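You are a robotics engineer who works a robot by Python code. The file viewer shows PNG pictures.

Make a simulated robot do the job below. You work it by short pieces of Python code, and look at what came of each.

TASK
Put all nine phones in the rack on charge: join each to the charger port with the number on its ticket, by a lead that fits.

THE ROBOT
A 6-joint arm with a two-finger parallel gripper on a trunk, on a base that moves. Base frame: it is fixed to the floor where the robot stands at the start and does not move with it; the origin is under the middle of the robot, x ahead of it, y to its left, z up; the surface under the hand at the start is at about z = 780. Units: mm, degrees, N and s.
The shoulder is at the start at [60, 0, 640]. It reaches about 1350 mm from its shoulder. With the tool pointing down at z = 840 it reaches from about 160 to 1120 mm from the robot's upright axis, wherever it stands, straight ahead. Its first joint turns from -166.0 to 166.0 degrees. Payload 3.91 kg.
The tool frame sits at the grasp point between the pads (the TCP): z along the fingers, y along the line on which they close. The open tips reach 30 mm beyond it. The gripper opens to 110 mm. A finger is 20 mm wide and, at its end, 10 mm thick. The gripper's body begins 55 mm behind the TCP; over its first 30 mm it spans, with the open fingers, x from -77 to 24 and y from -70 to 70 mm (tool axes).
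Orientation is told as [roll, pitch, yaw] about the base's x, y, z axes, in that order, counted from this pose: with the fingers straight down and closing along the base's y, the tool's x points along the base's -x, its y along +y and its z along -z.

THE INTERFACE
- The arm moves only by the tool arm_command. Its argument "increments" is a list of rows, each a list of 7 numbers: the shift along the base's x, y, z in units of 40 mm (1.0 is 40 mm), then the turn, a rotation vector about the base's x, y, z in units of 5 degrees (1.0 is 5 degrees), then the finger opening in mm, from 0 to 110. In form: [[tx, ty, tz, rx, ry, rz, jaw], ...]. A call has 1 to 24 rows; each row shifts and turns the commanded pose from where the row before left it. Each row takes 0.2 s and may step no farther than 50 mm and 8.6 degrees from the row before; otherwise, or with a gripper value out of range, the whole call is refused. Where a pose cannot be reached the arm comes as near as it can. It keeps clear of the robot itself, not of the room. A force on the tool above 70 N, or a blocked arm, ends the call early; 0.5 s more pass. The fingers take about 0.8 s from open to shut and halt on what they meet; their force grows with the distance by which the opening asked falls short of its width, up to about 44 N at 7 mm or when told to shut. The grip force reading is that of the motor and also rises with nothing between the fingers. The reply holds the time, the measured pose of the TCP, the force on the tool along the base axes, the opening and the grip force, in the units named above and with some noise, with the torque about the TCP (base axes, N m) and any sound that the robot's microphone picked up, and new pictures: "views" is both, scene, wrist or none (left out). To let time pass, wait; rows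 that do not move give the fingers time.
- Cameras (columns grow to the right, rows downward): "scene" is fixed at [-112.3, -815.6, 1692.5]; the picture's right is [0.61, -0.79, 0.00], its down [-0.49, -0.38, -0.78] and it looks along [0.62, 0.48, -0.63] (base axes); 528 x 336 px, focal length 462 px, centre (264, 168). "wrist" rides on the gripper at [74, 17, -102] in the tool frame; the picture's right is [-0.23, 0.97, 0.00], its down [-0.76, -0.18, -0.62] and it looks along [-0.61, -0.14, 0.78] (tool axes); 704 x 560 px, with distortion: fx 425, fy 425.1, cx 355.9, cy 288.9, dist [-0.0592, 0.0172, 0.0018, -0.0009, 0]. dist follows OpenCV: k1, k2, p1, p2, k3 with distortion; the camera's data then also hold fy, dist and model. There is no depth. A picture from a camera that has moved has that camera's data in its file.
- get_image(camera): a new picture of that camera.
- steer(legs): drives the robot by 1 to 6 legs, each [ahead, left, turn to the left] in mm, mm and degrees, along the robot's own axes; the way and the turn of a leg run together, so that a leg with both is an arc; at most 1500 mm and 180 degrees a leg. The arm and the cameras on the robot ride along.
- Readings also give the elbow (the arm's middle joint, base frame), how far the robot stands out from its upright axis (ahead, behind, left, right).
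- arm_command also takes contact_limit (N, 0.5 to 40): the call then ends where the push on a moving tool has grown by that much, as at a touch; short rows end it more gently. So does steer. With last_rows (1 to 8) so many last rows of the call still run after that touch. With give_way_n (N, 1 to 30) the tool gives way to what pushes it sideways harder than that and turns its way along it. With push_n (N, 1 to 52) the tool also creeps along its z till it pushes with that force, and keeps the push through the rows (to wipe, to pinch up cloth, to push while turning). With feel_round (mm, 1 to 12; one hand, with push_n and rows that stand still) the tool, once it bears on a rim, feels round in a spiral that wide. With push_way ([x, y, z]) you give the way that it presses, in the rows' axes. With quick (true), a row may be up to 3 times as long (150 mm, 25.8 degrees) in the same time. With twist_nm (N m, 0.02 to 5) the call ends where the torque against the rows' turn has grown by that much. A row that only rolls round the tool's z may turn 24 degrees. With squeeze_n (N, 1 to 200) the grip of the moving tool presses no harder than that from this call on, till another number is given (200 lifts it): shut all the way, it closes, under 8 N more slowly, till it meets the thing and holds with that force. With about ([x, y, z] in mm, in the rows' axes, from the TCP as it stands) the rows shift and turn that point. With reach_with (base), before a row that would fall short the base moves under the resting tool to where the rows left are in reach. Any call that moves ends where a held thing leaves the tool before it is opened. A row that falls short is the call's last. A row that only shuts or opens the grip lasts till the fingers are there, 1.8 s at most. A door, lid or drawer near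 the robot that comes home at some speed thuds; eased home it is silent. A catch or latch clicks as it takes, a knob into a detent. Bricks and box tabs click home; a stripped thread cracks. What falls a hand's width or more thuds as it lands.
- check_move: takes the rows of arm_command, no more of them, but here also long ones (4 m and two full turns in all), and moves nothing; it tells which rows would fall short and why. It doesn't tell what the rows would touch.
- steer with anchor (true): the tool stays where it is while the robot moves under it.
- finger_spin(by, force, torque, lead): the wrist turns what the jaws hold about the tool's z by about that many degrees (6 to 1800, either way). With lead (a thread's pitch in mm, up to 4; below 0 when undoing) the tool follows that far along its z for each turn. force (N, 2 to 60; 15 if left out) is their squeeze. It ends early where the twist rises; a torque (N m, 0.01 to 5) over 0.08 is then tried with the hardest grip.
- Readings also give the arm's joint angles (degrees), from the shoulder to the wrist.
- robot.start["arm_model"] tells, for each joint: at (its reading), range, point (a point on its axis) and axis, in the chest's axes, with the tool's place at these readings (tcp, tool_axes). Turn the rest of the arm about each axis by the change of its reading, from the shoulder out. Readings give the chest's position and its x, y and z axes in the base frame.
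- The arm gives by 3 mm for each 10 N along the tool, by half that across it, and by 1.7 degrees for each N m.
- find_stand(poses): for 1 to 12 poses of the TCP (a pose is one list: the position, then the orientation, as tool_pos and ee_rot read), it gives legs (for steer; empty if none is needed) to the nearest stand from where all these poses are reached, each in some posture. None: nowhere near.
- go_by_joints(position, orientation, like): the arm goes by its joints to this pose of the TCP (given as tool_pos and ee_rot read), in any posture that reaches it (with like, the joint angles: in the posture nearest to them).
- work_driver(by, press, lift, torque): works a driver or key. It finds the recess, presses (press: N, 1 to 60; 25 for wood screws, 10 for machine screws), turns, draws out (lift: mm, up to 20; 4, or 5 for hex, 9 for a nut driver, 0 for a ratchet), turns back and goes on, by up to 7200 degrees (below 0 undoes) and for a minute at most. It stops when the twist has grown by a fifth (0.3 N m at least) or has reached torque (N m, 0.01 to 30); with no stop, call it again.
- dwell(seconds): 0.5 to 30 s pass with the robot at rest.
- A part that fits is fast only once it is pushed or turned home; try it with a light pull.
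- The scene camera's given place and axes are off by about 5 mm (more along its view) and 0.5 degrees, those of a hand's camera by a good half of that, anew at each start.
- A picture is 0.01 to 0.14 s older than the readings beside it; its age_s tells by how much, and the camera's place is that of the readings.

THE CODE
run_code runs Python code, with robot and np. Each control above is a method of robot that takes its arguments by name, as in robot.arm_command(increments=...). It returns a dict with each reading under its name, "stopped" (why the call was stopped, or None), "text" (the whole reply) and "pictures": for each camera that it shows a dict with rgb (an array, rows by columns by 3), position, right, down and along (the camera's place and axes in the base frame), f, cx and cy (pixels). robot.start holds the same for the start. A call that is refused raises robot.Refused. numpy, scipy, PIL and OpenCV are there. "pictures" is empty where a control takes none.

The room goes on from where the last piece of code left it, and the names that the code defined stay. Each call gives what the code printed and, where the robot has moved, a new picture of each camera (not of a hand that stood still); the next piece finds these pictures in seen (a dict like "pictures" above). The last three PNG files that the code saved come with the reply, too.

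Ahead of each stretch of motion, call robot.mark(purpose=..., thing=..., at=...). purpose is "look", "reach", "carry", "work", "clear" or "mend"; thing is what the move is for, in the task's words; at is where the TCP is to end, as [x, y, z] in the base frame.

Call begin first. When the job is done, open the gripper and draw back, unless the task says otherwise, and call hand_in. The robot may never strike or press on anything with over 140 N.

Request:
begin()

```text
The code runs in /workdir/runs/start0.
clock: 0.0
tool_pos: [633.0, -198.4, 1003.3]
ee_rot: [-0.1, 0.1, -0.1]
wrist_force: [-0.2, 0.0, 0.2]
ft_torque: [0.01, -0.02, -0.01]
finger_gap: 110.0
finger_force: 0.1
joint angles: [19.2, 0.8, 0.0, 96.2, 0.0, 82.9, -19.2]
elbow: [112.0, -15.9, 1231.4]
robot x, y, heading: [-0.5, 1.5, -0.3]
stands out: [755.0, 305.0, 305.0, 305.0]
chest position: [61.7, -0.6, 638.8]
chest axes: [[1.0, 0.0, -0.003], [0.0, 1.0, 0.0007], [0.003, -0.0007, 1.0]]
at 0 s; pictures: scene, wrist
```

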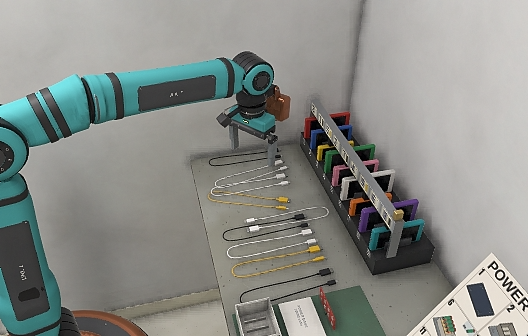

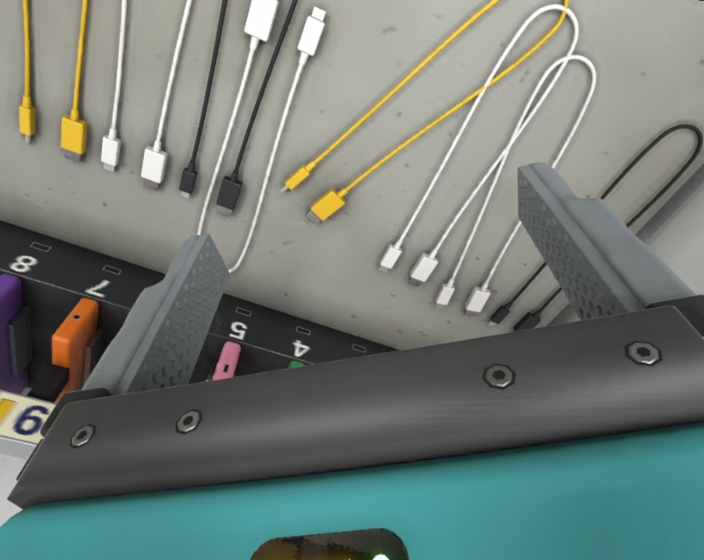

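```python
import os, json
print(os.getcwd(), os.listdir('.'))
for k,v in robot.start.items():
    if k!='pictures': print(k, v)
for k,v in robot.start['pictures'].items():
    print(k, {a:(b if a!='rgb' else b.shape) for a,b in v.items()})
from PIL import Image
import cv2
s=robot.start['pictures']['scene']['rgb']
Image.fromarray(s).resize((528*3,336*3),Image.LANCZOS).save('s0.png')
Image.fromarray(s[80:336,180:480]).resize((300*5,256*5),Image.LANCZOS).save('s1.png')
w=robot.start['pictures']['wrist']['rgb']
Image.fromarray(w).resize((704*2,560*2),Image.LANCZOS).save('w0.png')
print([a for a in dir(robot) if not a.startswith('_')])
```

```text
/workdir/runs/start0 ['now.json', '.link', '.new', '.mark', '.shown', 'printed.txt', 'pics']
stopped None
text clock: 0.0
tool_pos: [633.0, -198.4, 1003.3]
ee_rot: [-0.1, 0.1, -0.1]
wrist_force: [-0.2, 0.0, 0.2]
ft_torque: [0.01, -0.02, -0.01]
finger_gap: 110.0
finger_force: 0.1
joint angles: [19.2, 0.8, 0.0, 96.2, 0.0, 82.9, -19.2]
elbow: [112.0, -15.9, 1231.4]
robot x, y, heading: [-0.5, 1.5, -0.3]
stands out: [755.0, 305.0, 305.0, 305.0]
chest position: [61.7, -0.6, 638.8]
chest axes: [[1.0, 0.0, -0.003], [0.0, 1.0, 0.0007], [0.003, -0.0007, 1.0]]
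clock 0.0
tool_pos [633.0, -198.4, 1003.3]
ee_rot [-0.1, 0.1, -0.1]
wrist_force [-0.2, 0.0, 0.2]
ft_torque [0.01, -0.02, -0.01]
finger_gap 110.0
finger_force 0.1
joint angles [19.2, 0.8, 0.0, 96.2, 0.0, 82.9, -19.2]
elbow [112.0, -15.9, 1231.4]
robot x, y, heading [-0.5, 1.5, -0.3]
stands out [755.0, 305.0, 305.0, 305.0]
chest position [61.7, -0.6, 638.8]
chest axes [[1.0, 0.0, -0.003], [0.0, 1.0, 0.0007], [0.003, -0.0007, 1.0]]
arm_model {'at': [19.17, 0.83, 0.0, 96.18, 0.03, 82.87, -19.16], 'range': [[-164.0, 164.0], [-84.0, 118.0], [0.0, 0.0], [2.0, 147.0], [-164.0, 164.0], [-115.0, 115.0], [-172.0, 172.0]], 'point': [[-1.5, 0.3, -149.3], [-1.9, 0.5, 0.7], [0.0, -0.3, 178.5], [48.1, -17.1, 592.9], [217.5, -76.0, 618.0], [566.5, -197.3, 573.7], [566.8, -197.4, 503.7]], 'axis': [[0.003, -0.0007, -1.0], [0.3283, 0.9446, 0.0003], [0.0, 0.0, 0.0], [0.3283, 0.9446, 0.0003], [0.9379, -0.3259, -0.1191], [0.3284, 0.9446, 0.0008], [0.005, -0.0008, -1.0]], 'slides': [False, False, False, False, False, False, False], 'tcp': [567.5, -197.5, 368.7], 'tool_axes': [[-1.0, 0.0001, -0.005], [0.0001, 1.0, -0.0008], [0.005, -0.0008, -1.0]]}
scene {'position': array([-112.3, -815.6, 1692.5]), 'right': array([ 0.6131, -0.79  ,  0.    ]), 'down': array([-0.4945, -0.3838, -0.7798]), 'along': array([ 0.6161,  0.4781, -0.626 ]), 'f': 461.6, 'cx': 264.0, 'cy': 168.0, 'age_s': 0.073, 'rgb': (336, 528, 3)}
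wrist {'position': array([ 558.7, -183. , 1105.3]), 'right': array([ 2.275e-01,  9.738e-01, -7.000e-04]), 'down': array([ 0.7622, -0.1777,  0.6224]), 'along': array([ 0.606 , -0.1421, -0.7827]), 'f': 425.0, 'cx': 355.9, 'cy': 288.9, 'fy': 425.1, 'dist': array([-0.0592,  0.0172,  0.0018, -0.0009,  0.    ]), 'model': 'radial', 'age_s': 0.028, 'rgb': (560, 704, 3)}
['Refused', 'start']
at 0 s; pictures: s0.png, s1.png, w0.png
```

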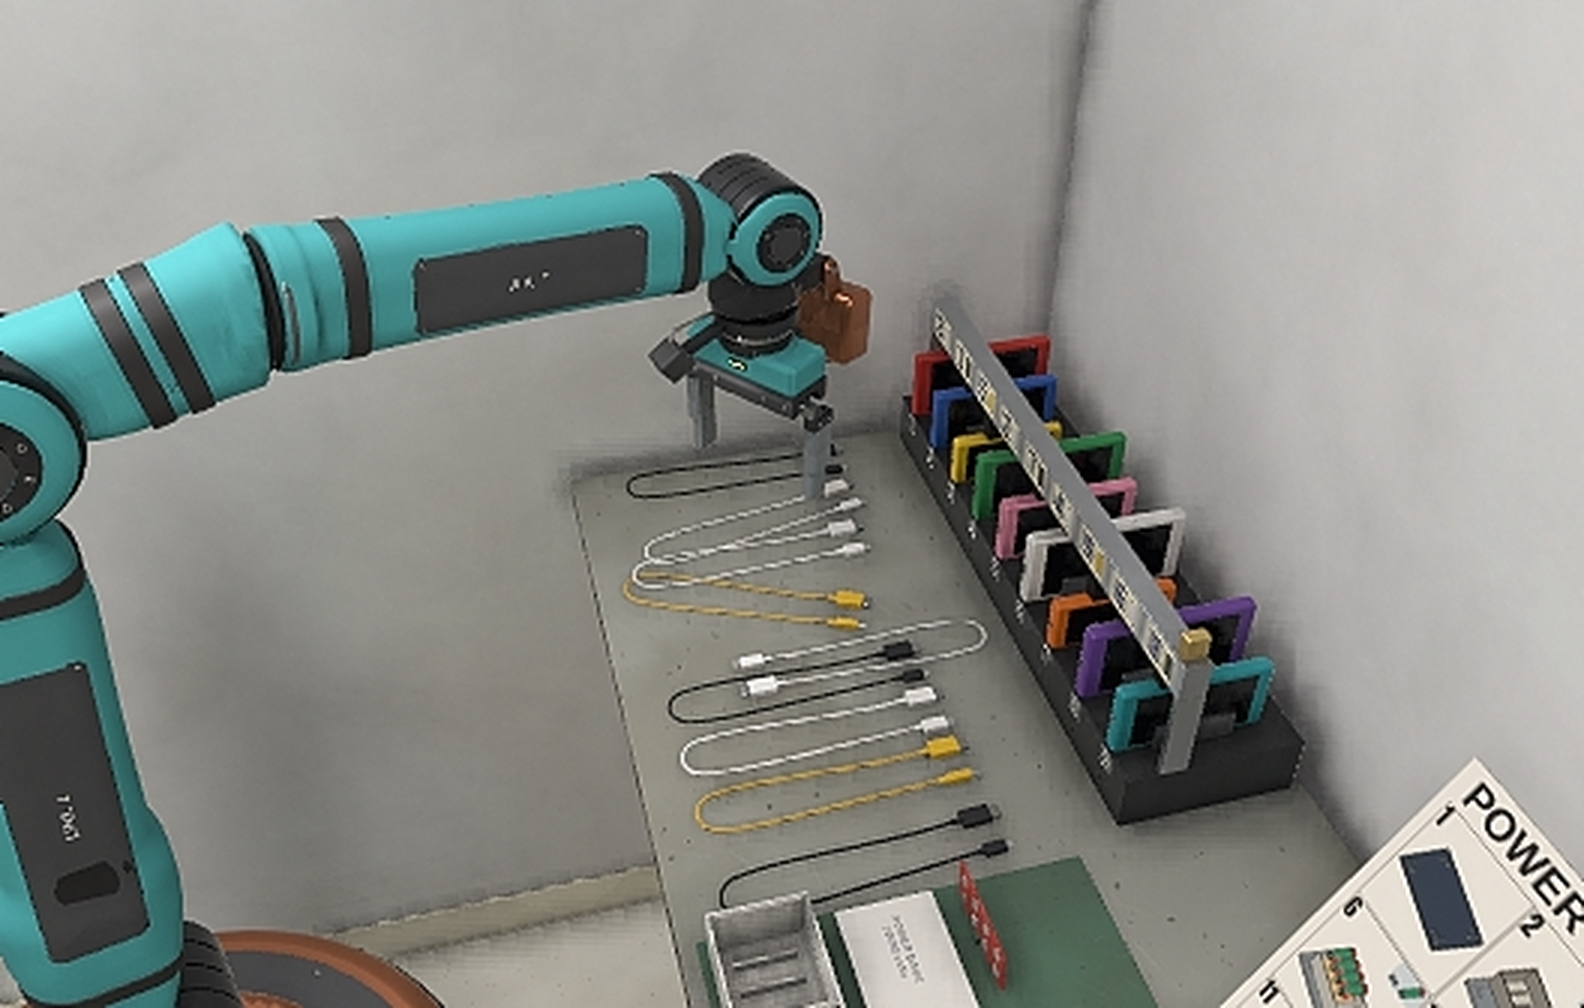

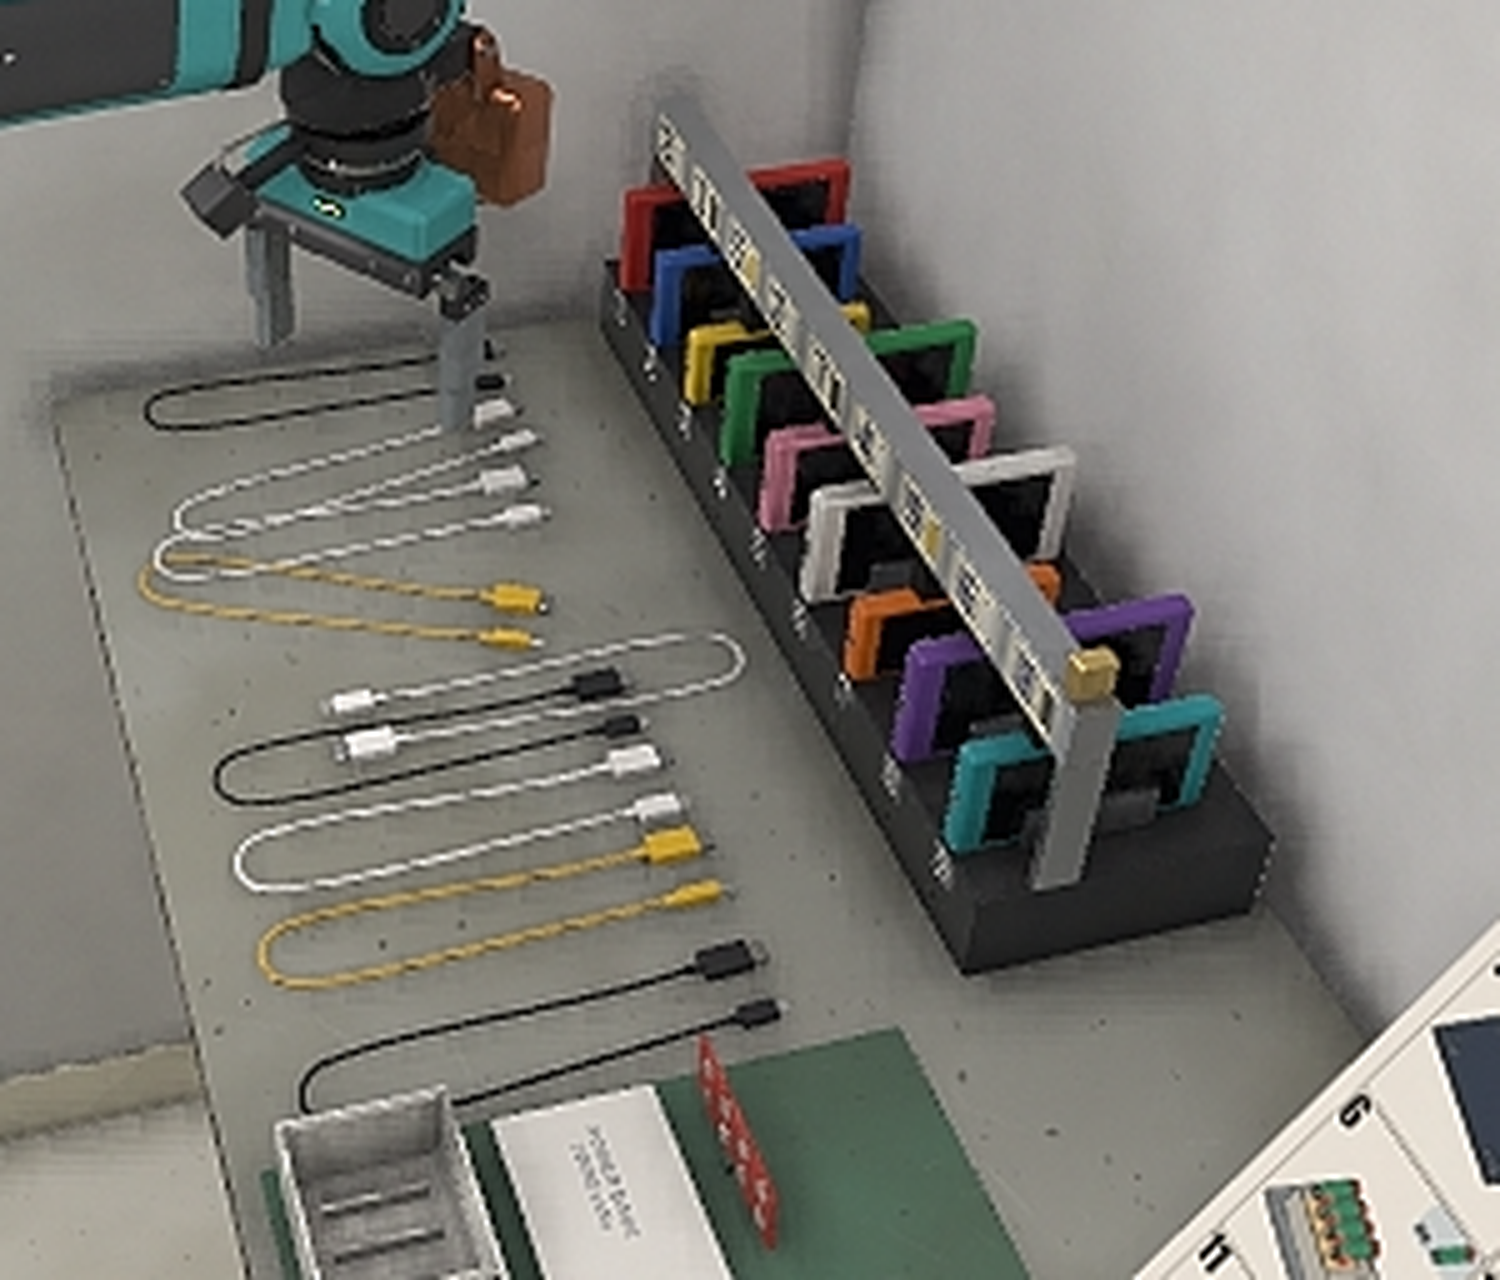

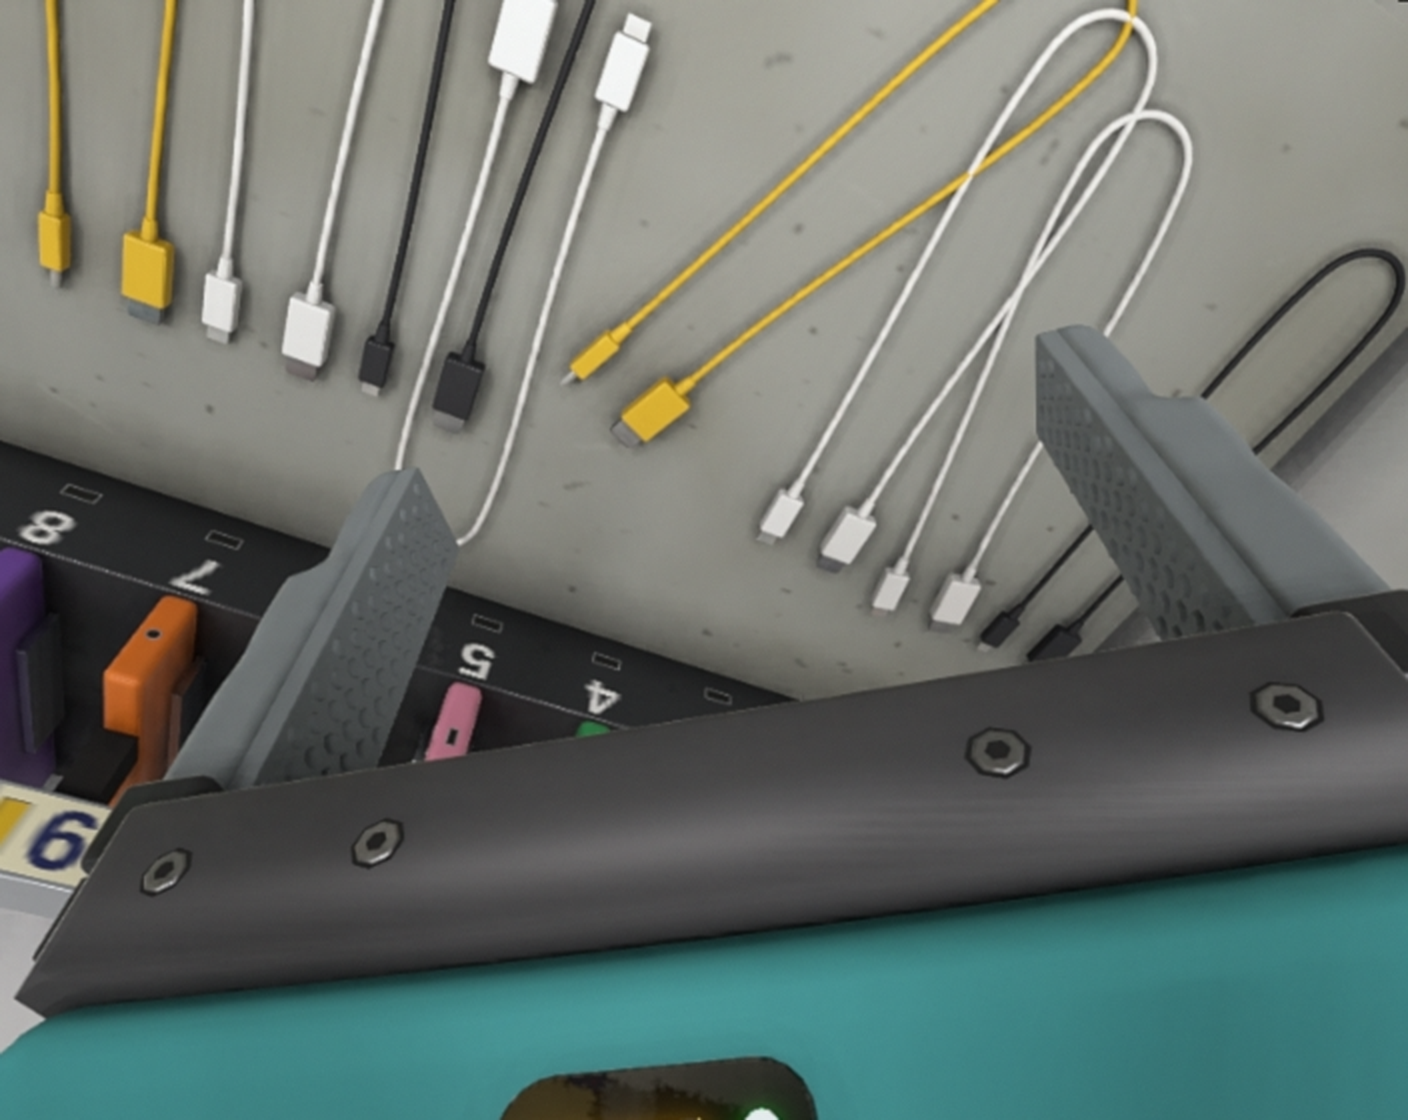

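```python
from scipy.spatial.transform import Rotation as Rot
from scipy.optimize import least_squares
import pickle, copy
np.set_printoptions(precision=2, suppress=True, linewidth=160)
R0=np.array([[-1,0,0],[0,1,0],[0,0,-1.]])
def rpy2R(r): return Rot.from_euler('xyz',r,degrees=True).as_matrix()@R0
def R2rpy(R): return Rot.from_matrix(R@R0.T).as_euler('xyz',degrees=True)
def camK(c):
    K=np.array([[c['f'],0,c['cx']],[0,c.get('fy',c['f']),c['cy']],[0,0,1.]])
    d=np.array(c.get('dist',np.zeros(5)),float)
    return K,d
def camR(c):
    M=np.array([c['right'],c['down'],c['along']],float)
    U,_,Vt=np.linalg.svd(M); return U@Vt
def proj(c,P):
    P=np.atleast_2d(np.array(P,float)); K,d=camK(c)
    q=(P-c['position'])@camR(c).T
    x=q[:,0]/q[:,2]; y=q[:,1]/q[:,2]; r2=x*x+y*y
    k=1+d[0]*r2+d[1]*r2*r2+d[4]*r2**3
    xd=x*k+2*d[2]*x*y+d[3]*(r2+2*x*x); yd=y*k+d[2]*(r2+2*y*y)+2*d[3]*x*y
    return np.stack([K[0,0]*xd+K[0,2],K[1,1]*yd+K[1,2]],1)
def ray(c,uv):
    K,d=camK(c)
    p=cv2.undistortPointsIter(np.array(uv,float).reshape(-1,1,2),K,d,None,None,(3,50,1e-9)).reshape(-1,2)
    v=np.c_[p,np.ones(len(p))]@camR(c)
    return v/np.linalg.norm(v,axis=1,keepdims=True)
def onplane(c,uv,p0,n):
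    v=ray(c,uv); n=np.array(n,float)
    t=((np.array(p0,float)-c['position'])@n)/(v@n)
    return c['position']+v*t[:,None]
def onz(c,uv,z): return onplane(c,uv,[0,0,z],[0,0,1])
def tri(obs):
    A=np.zeros((3,3));b=np.zeros(3)
    for c,uv in obs:
        v=ray(c,uv)[0]; M=np.eye(3)-np.outer(v,v); A+=M;b+=M@c['position']
    P=np.linalg.solve(A,b)
    return P,[np.round(proj(c,P)[0]-uv,1) for c,uv in obs]
S0=robot.start['pictures']['scene']; W0=robot.start['pictures']['wrist']
# plugs in wrist image (2x coords)
pl={'y1s':(54,240),'y1A':(147,270),'w1s':(222,302),'w1A':(307,330),'k1s':(376,362),'k1A':(458,388),'w2A':(522,35),'w2s':(622,72),'y2s':(596,355),'y2A':(656,408),'w3s':(781,513),'w3A':(848,535),'w4s':(891,588),'w4A':(955,598),'k2s':(1000,628),'k2A':(1055,645)}
for k,v in pl.items(): print(k,onz(W0,np.array(v)/2,786)[0])
def sc(u,v): return np.array([180+u/5-0.4,80+v/5-0.4])
for k,v in {'y1s':(692,893),'y1A':(675,845),'y2A':(518,598),'y2s':(505,638),'w2s':(352,701),'w2A':(370,743),'k0A':(725,958),'k0s':(757,1013),'k2s':(490,382)}.items():
    print(k,onz(S0,sc(*v),786)[0], tri([(S0,sc(*v)),(W0,np.array(pl[k])/2)]) if k in pl else '')
print('rack corners',onz(S0,[sc(965,973),sc(1255,910),sc(600,325)],780))
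print('table corners',onz(S0,[sc(55,400),sc(245,1275),sc(1270,905),sc(1375,1040)],780))
print('rack base edge wrist',onz(W0,[(0,220),(400,350)],780))
```

```text
y1s [ 591.78 -444.08  786.  ]
y1A [ 610.6  -416.37  786.  ]
w1s [ 629.   -395.06  786.  ]
w1A [ 647.55 -368.18  786.  ]
k1s [ 666.65 -347.55  786.  ]
k1A [ 685.25 -319.73  786.  ]
w2A [ 572.98 -249.57  786.  ]
w2s [ 590.92 -221.14  786.  ]
y2s [ 684.76 -260.1   786.  ]
y2A [ 712.91 -243.03  786.  ]
w3s [ 776.51 -201.91  786.  ]
w3A [ 795.57 -173.88  786.  ]
w4s [ 831.81 -157.59  786.  ]
w4A [ 845.34 -127.37  786.  ]
k2s [ 870.67 -105.94  786.  ]
k2A [889.32 -78.03 786.  ]
y1s [ 576.18 -453.77  786.  ] (array([ 589.51, -450.24,  774.53]), [array([ 1.3, -0.9]), array([ 0.5, -5.5])])
y1A [ 597.69 -429.66  786.  ] (array([ 610.81, -424.48,  772.56]), [array([ 0.7, -0.5]), array([ 0.3, -2.9])])
y2A [ 699.98 -255.56  786.  ] (array([ 718.76, -245.06,  768.49]), [array([ 0.7, -0.5]), array([ 0.6, -2.9])])
y2s [ 668.37 -269.38  786.  ] (array([ 686.33, -261.27,  771.16]), [array([ 1.3, -0.9]), array([ 1.2, -5.4])])
w2s [ 576.29 -232.45  786.  ] (array([ 591.32, -222.05,  768.29]), [array([ 0.6, -0.2]), array([ 1.1, -2.6])])
w2A [ 557.61 -260.2   786.  ] (array([ 571.89, -251.39,  769.53]), [array([ 0.8, -0.2]), array([ 1.3, -3.6])])
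k0A [ 551.44 -488.74  786.  ] 
k0s [ 532.74 -518.4   786.  ] 
k2s [ 855.98 -119.98  786.  ] (array([ 887.03, -100.54,  762.95]), [array([ 0.7, -1.1]), array([-0.3, -4.1])])
rack corners [[ 620.22 -584.54  780.  ]
 [ 745.47 -681.59  780.  ]
 [ 958.87 -136.22  780.  ]]
table corners [[ 674.6    95.27  780.  ]
 [ 280.45 -413.2   780.  ]
 [ 753.22 -686.32  780.  ]
 [ 704.4  -757.79  780.  ]]
rack base edge wrist [[ 661.2  -533.45  780.  ]
 [ 905.65 -214.19  780.  ]]
at 0 s; pictures: none, as the robot has not moved
```

```python
def crop(c,x0,y0,x1,y1,s,pts=None,lines=None,name=None,gamma=1.0,grid=0):
    im=c['rgb'] if isinstance(c,dict) else c
    x0,y0,x1,y1=[int(round(a)) for a in (x0,y0,x1,y1)]
    M=np.array([[s,0,-s*(x0-0.5)-0.5],[0,s,-s*(y0-0.5)-0.5]],float)
    o=cv2.warpAffine(im,M,(int((x1-x0)*s),int((y1-y0)*s)),flags=cv2.INTER_CUBIC)
    if gamma!=1.0: o=(255*(o/255.)**gamma).astype(np.uint8)
    o=np.ascontiguousarray(o)
    f=lambda p:(np.array(p)*s+M[:,2])
    if grid:
        for x in range((x0//grid+1)*grid,x1,grid):
            X=int(f((x,0))[0]); cv2.line(o,(X,0),(X,8),(255,255,0),1); cv2.putText(o,str(x),(X-12,20),0,0.4,(255,255,0),1)
        for y in range((y0//grid+1)*grid,y1,grid):
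            Y=int(f((0,y))[1]); cv2.line(o,(0,Y),(8,Y),(255,255,0),1); cv2.putText(o,str(y),(10,Y+4),0,0.4,(255,255,0),1)
    if lines is not None:
        for L in lines:
            col=(255,0,0)
            if isinstance(L,tuple): L,col=L
            cv2.polylines(o,[np.round(f(L)*16).astype(np.int32)],False,col,1,cv2.LINE_AA,4)
    if pts is not None:
        for p in pts:
            q=np.round(f(p)*16).astype(int); cv2.circle(o,tuple(int(a) for a in q),40,(255,0,255),1,cv2.LINE_AA,4)
    if name: Image.fromarray(o).save(name)
    return o
def boxlines(lo,hi,R=np.eye(3),p=np.zeros(3)):
    L=[]
    c=lambda i,j,k:p+R@np.array([(lo,hi)[i][0],(lo,hi)[j][1],(lo,hi)[k][2]],float)
    for a in (0,1):
        for b in (0,1):
            L+= [np.array([c(0,a,b),c(1,a,b)]),np.array([c(a,0,b),c(a,1,b)]),np.array([c(a,b,0),c(a,b,1)])]
    return L
p=np.array(robot.start['tool_pos']);R=rpy2R(robot.start['ee_rot'])
L=boxlines((-77,-70,-85),(24,70,-55),R,p)+boxlines((-10,55,-55),(10,65,30),R,p)+boxlines((-10,-65,-55),(10,-55,30),R,p)
crop(S0,195,40,315,180,9,lines=[proj(S0,l) for l in L],pts=proj(S0,[W0['position'],p]),name='a.png')
crop(S0,195,40,315,180,9,name='b.png',gamma=0.8)
crop(S0,295,90,440,280,7,name='c.png',gamma=0.8,grid=10)
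```

```text
at 0 s; pictures: a.png, b.png, c.png
```

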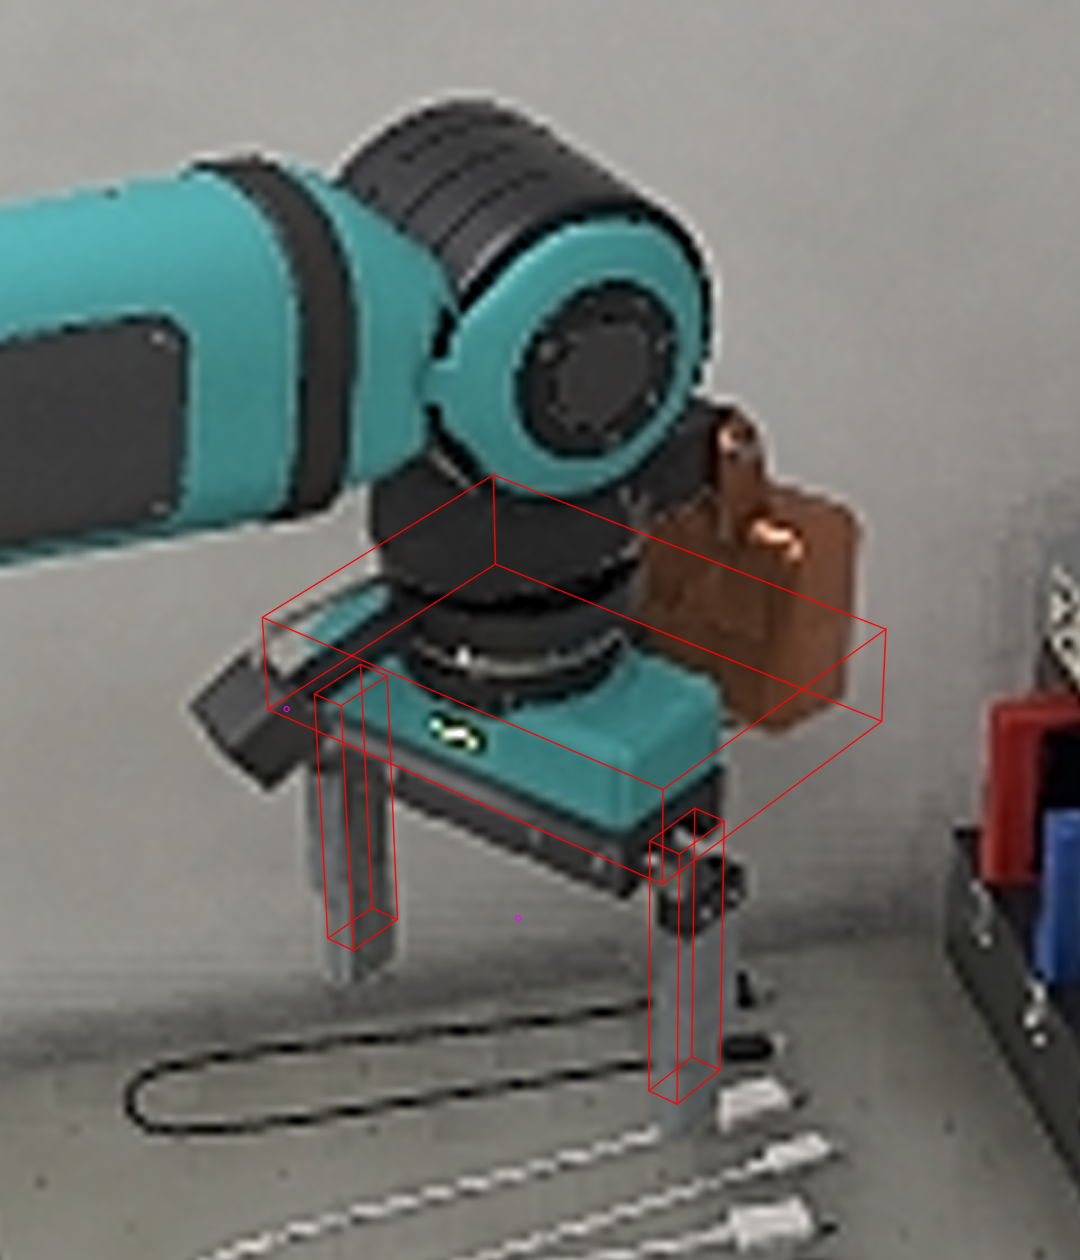

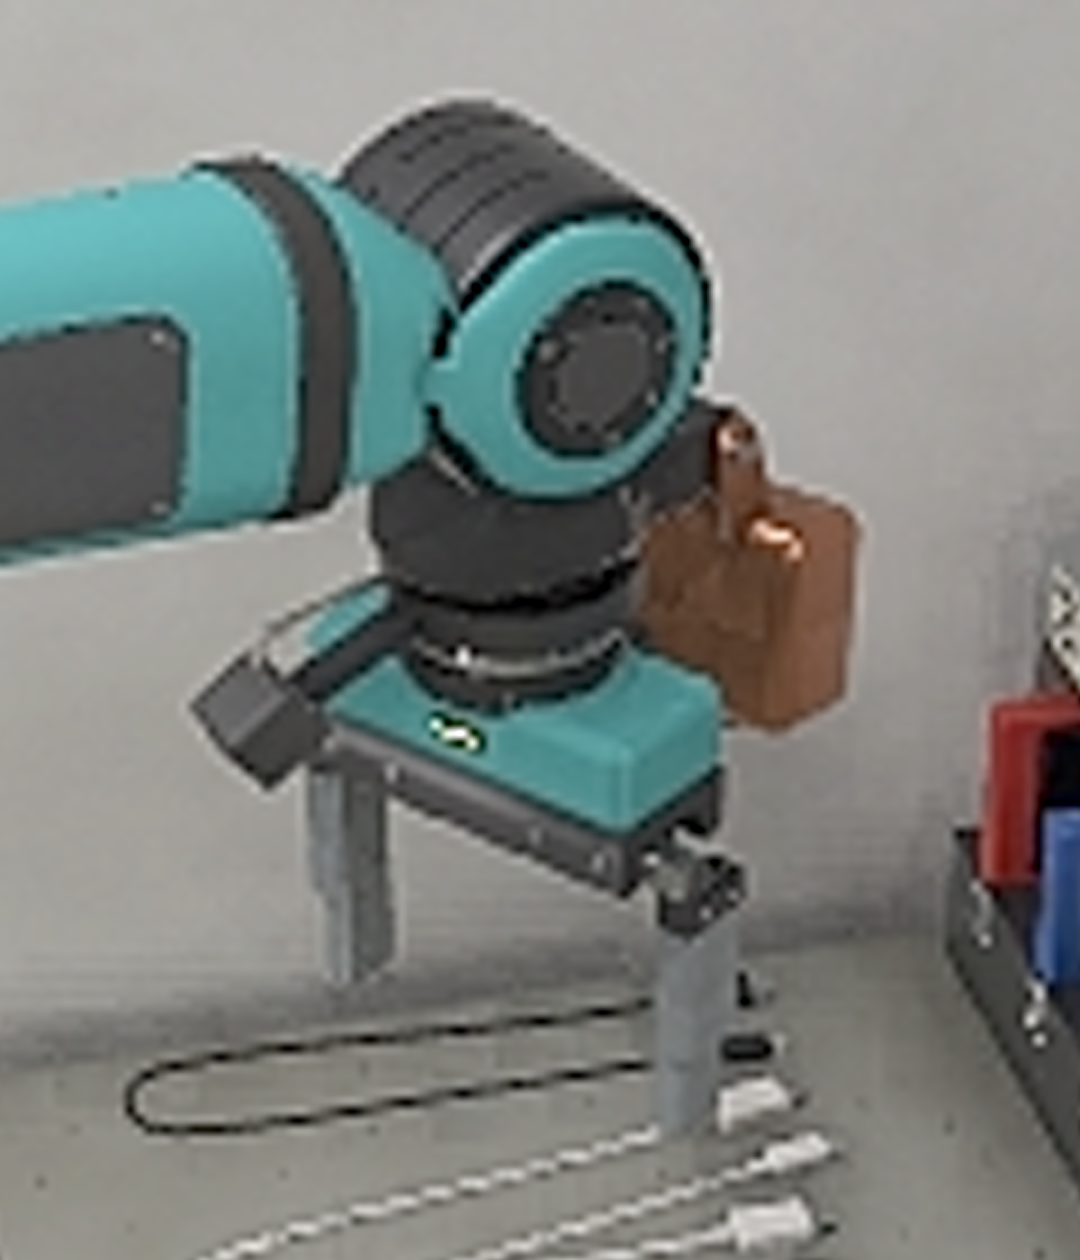

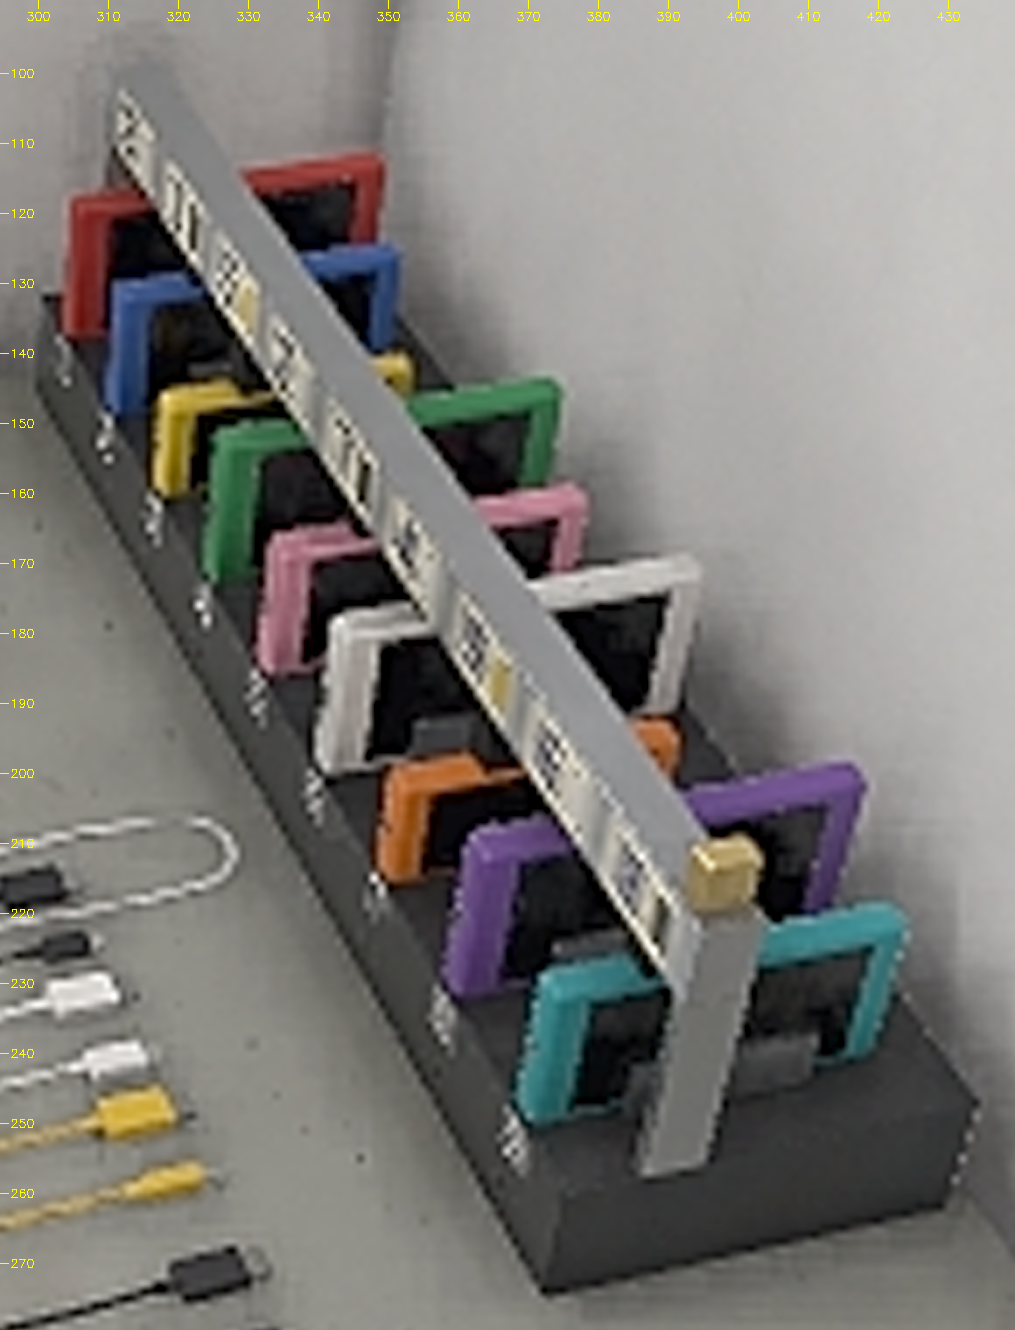

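```python
PSI=-37.2
def Rz(a): return Rot.from_euler('z',a,degrees=True).as_matrix()
def Ry(a): return Rot.from_euler('y',a,degrees=True).as_matrix()
def Rx(a): return Rot.from_euler('x',a,degrees=True).as_matrix()
RK=Rz(PSI)
def B(q): return np.array(q,float)@RK.T      # rack frame -> base
def U(p): return np.array(p,float)@RK        # base -> rack frame
def toolR(yaw,tilt,roll=0): return RK@Rz(yaw)@Rx(roll)@Ry(-tilt)@R0
class St: pass
st=St(); st.p=np.array([633.,-198.4,1003.3]); st.R=rpy2R([0,0,0]); st.jaw=110.; st.last=robot.start
LOG=[]; PICS=[]
def make_rows(wps,jaw=None,vmax=40,wmax=7.5,blend=0.5,nmin=2,p0=None,Rs=None,jaw_by=0.7,jaw_from=0.0):
    """smooth rows through waypoints [(p,R),...]; corners are rounded, speed eases in and out"""
    P=[st.p if p0 is None else p0]+[np.array(w[0],float) for w in wps]; Rr=[st.R if Rs is None else Rs]+[w[1] for w in wps]
    rv=[np.zeros(3)]
    cost=[]
    for i in range(len(P)-1):
        a=np.degrees(Rot.from_matrix(Rr[i+1]@Rr[i].T).magnitude())
        cost.append(max(np.linalg.norm(P[i+1]-P[i])/vmax,a/wmax,1e-3))
    cs=np.r_[0,np.cumsum(cost)]
    from scipy.spatial.transform import Slerp
    sl=Slerp(cs,Rot.from_matrix(np.array(Rr)))
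    T=cs[-1]
    def at(s):
        s=min(max(s,0),T)
        return np.array([np.interp(s,cs,np.array(P)[:,k]) for k in range(3)]),sl(s)
    n=max(nmin,int(np.ceil(T+ (1.2 if T>1 else 0.5))))
    w=np.ones(n)
    if n>=5: w[0]=w[-1]=0.35; w[1]=w[-2]=0.8
    elif n>=3: w[0]=w[-1]=0.55
    ss=np.cumsum(w)/w.sum()*T
    rows=[];pp=P[0];RR=Rot.from_matrix(Rr[0]);poses=[]
    j1=st.jaw if jaw is None else jaw
    for i,s in enumerate(ss):
        b=min(blend,s,T-s)
        if b>1e-6 and len(P)>2:
            sm=[at(s+d*b) for d in (-1,-0.5,0,0.5,1)]
            p=np.mean([a[0] for a in sm],0); r=Rot.concatenate([a[1] for a in sm]).mean()
        else: p,r=at(s)
        fr=np.clip(((i+1)/n-jaw_from)/max(jaw_by-jaw_from,1e-6),0,1)
        j=st.jaw+(j1-st.jaw)*fr
        if abs(j1-st.jaw)<25: j=j1 if (i+1)/n>jaw_from else st.jaw
        rows.append(list((p-pp)/40)+list(np.degrees((r*RR.inv()).as_rotvec())/5)+[float(j)])
        pp=p;RR=r;poses.append((p,r.as_matrix()))
    return [[float(a) for a in r] for r in rows],poses
def show(r):
    p=np.array(r['tool_pos']);R=rpy2R(r['ee_rot'])
    print('t',r['clock'],'stop',r['stopped'],'| rack',U(p),'err',U(p-st.p),'rot err',U(np.degrees(Rot.from_matrix(R@st.R.T).as_rotvec())),'| F',U(r['wrist_force']),'T',U(r['ft_torque']),'gap',r['finger_gap'],'gf',r['finger_force'],'J',r['joint angles'])
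    std=('clock','tool_pos','ee_rot','wrist_force','ft_torque','finger_gap','finger_force','joint angles','elbow','robot x','stands out','chest')
    ex=[l for l in r['text'].split('\n') if not l.startswith(std)]
    if ex: print('   ',' | '.join(ex))
def send(rows,quiet=False,**kw):
    r=None
    for i in range(0,len(rows),24):
        part=rows[i:i+24]
        r=robot.arm_command(increments=part,**kw)
        for row in part:
            st.p=st.p+np.array(row[:3])*40; st.R=Rot.from_rotvec(np.radians(np.array(row[3:6])*5)).as_matrix()@st.R; st.jaw=row[6]
        st.last=r; LOG.append((part,kw,{k:v for k,v in r.items() if k!='pictures'}))
        if not quiet: show(r)
        if r['stopped']:
            st.p=np.array(r['tool_pos']); st.R=rpy2R(r['ee_rot']); break
    return r
def go(wps,jaw=None,purpose=None,thing=None,rowkw={},**kw):
    rows,_=make_rows(wps,jaw,**rowkw)
    if purpose: robot.mark(purpose=purpose,thing=thing,at=[float(a) for a in np.round(wps[-1][0],1)])
    return send(rows,**kw)
def snap(tag,n=1):
    rs=[robot.get_image(camera='wrist') for i in range(n)]
    c=dict(rs[0]['pictures']['wrist'])
    c['rgb']=np.round(np.mean([r['pictures']['wrist']['rgb'].astype(float) for r in rs],0)).astype(np.uint8)
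    for k in ('position','right','down','along'): c[k]=np.mean([r['pictures']['wrist'][k] for r in rs],0)
    c['tag']=tag; c['cmd_p']=st.p.copy(); c['cmd_R']=st.R.copy(); c['jaw']=st.jaw
    if 'tool_pos' in rs[0]:
        c['tp']=np.mean([r['tool_pos'] for r in rs],0); c['tR']=Rot.from_matrix(np.array([rpy2R(r['ee_rot']) for r in rs])).mean().as_matrix()
        c['tps']=np.array([r['tool_pos'] for r in rs]); c['rots']=np.array([r['ee_rot'] for r in rs])
    PICS.append(c); return c
r=robot.get_image(camera='wrist'); print(r.keys(), r['text'])
W0b=snap('start',8); print(W0b['position'],W0b.get('tps'),W0b.get('rots'))
tgt=(B([672,190,965]),toolR(5,33))
rows,_=make_rows([tgt],jaw=28)
print(robot.check_move(increments=rows)['text'])
```

```text
dict_keys(['stopped', 'text', 'taken', 'pictures']) taken
[ 558.7 -183.  1105.3] None None
every row is in reach
at 0 s; pictures: scene, wrist
```

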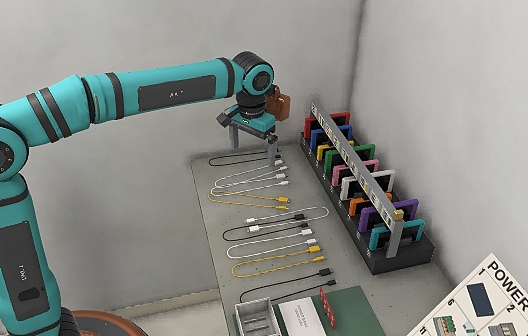

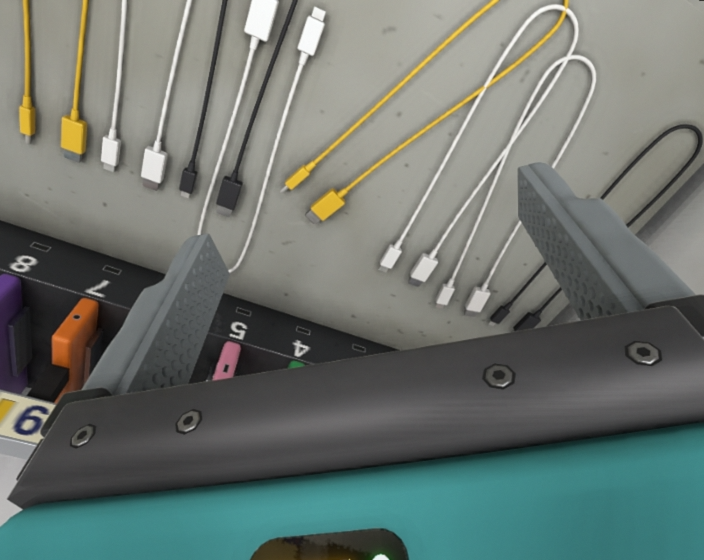

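```python
p_=np.array(robot.start['tool_pos']);R_=rpy2R(robot.start['ee_rot'])
CAM_T=R_.T@(W0['position']-p_); CAM_R=camR(W0)@R_
print(CAM_T,CAM_R)
def camat(p,R,rgb=None):
    c=dict(W0); c['position']=p+R@CAM_T; M=CAM_R@R.T; c['right'],c['down'],c['along']=M
    if rgb is not None: c['rgb']=rgb
    return c
def s7(u,v): return np.array([295-0.5+(u+0.5)/7,90-0.5+(v+0.5)/7])
# front plane u=849: heights from scene
nrm=B([1,0,0])
for k,uv in {'botR':(545,1295),'topR':(556,1200),'topL':(42,298),'botL':(35,385),'ph9bot':(520,1105),'ph9top':(540,975),'ph1top':(70,200),'ph1bot':(63,330)}.items():
    print(k,U(onplane(S0,s7(*uv),B([846,0,0]),nrm)[0]))
print('ports',U(onplane(W0,[(40.5,247),(112,270),(243.5,312),(303,331),(359,348)],B([849,0,0]),nrm)))
print('sockets',U(onplane(W0,[(76.5,317),(226,369)],B([852,0,0]),nrm)))
print('right side things', U(onz(S0,[(320.5,289),(335,329),(323,305),(235.5,304.5),(269,297.5)],780)))
pts=[B([849,v,800]) for v in np.arange(-15,440,55)]+[B([852,v,860]) for v in np.arange(-15,440,55)]+[B([900,v,z]) for v in np.arange(-15,440,55) for z in (915,945)]+[B([740,v,785]) for v in np.arange(-75,480,32)]
ims=[]
for (q,yw,t) in [((672,190,965),5,33),((672,195,965),12,36),((660,195,985),8,35),((680,195,945),8,38)]:
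    c=camat(B(q),toolR(yw,t)); ims.append(crop(c,0,0,704,560,1,pts=proj(c,pts)))
Image.fromarray(np.vstack([np.hstack(ims[:2]),np.hstack(ims[2:])])).save('a.png')
crop(W0b,0,70,260,230,6,name='b.png',grid=20)
crop(W0b,270,150,560,340,5,name='c.png',grid=20)
```

```text
[  74.5    15.09 -101.9 ] [[-0.23  0.97 -0.  ]
 [-0.76 -0.18 -0.62]
 [-0.61 -0.14  0.78]]
botR [846.   -92.31 781.11]
topR [846.   -86.19 824.89]
topL [846.   468.73 832.36]
botL [846.   471.18 780.18]
ph9bot [846.   -53.32 837.43]
ph9top [846.   -48.99 897.96]
ph1top [846.   440.34 904.34]
ph1bot [846.   438.47 834.41]
ports [[849.    18.74 797.52]
 [849.    80.36 797.88]
 [849.   203.6  798.43]
 [849.   264.73 798.89]
 [849.   326.24 798.24]]
sockets [[852.    79.18 858.69]
 [852.   203.78 867.79]]
right side things [[ 708.57  -98.73  780.  ]
 [ 702.2  -206.8   780.  ]
 [ 698.55 -142.04  780.  ]
 [ 503.97  -88.56  780.  ]
 [ 583.75  -90.12  780.  ]]
at 0 s; pictures: a.png, b.png, c.png
```

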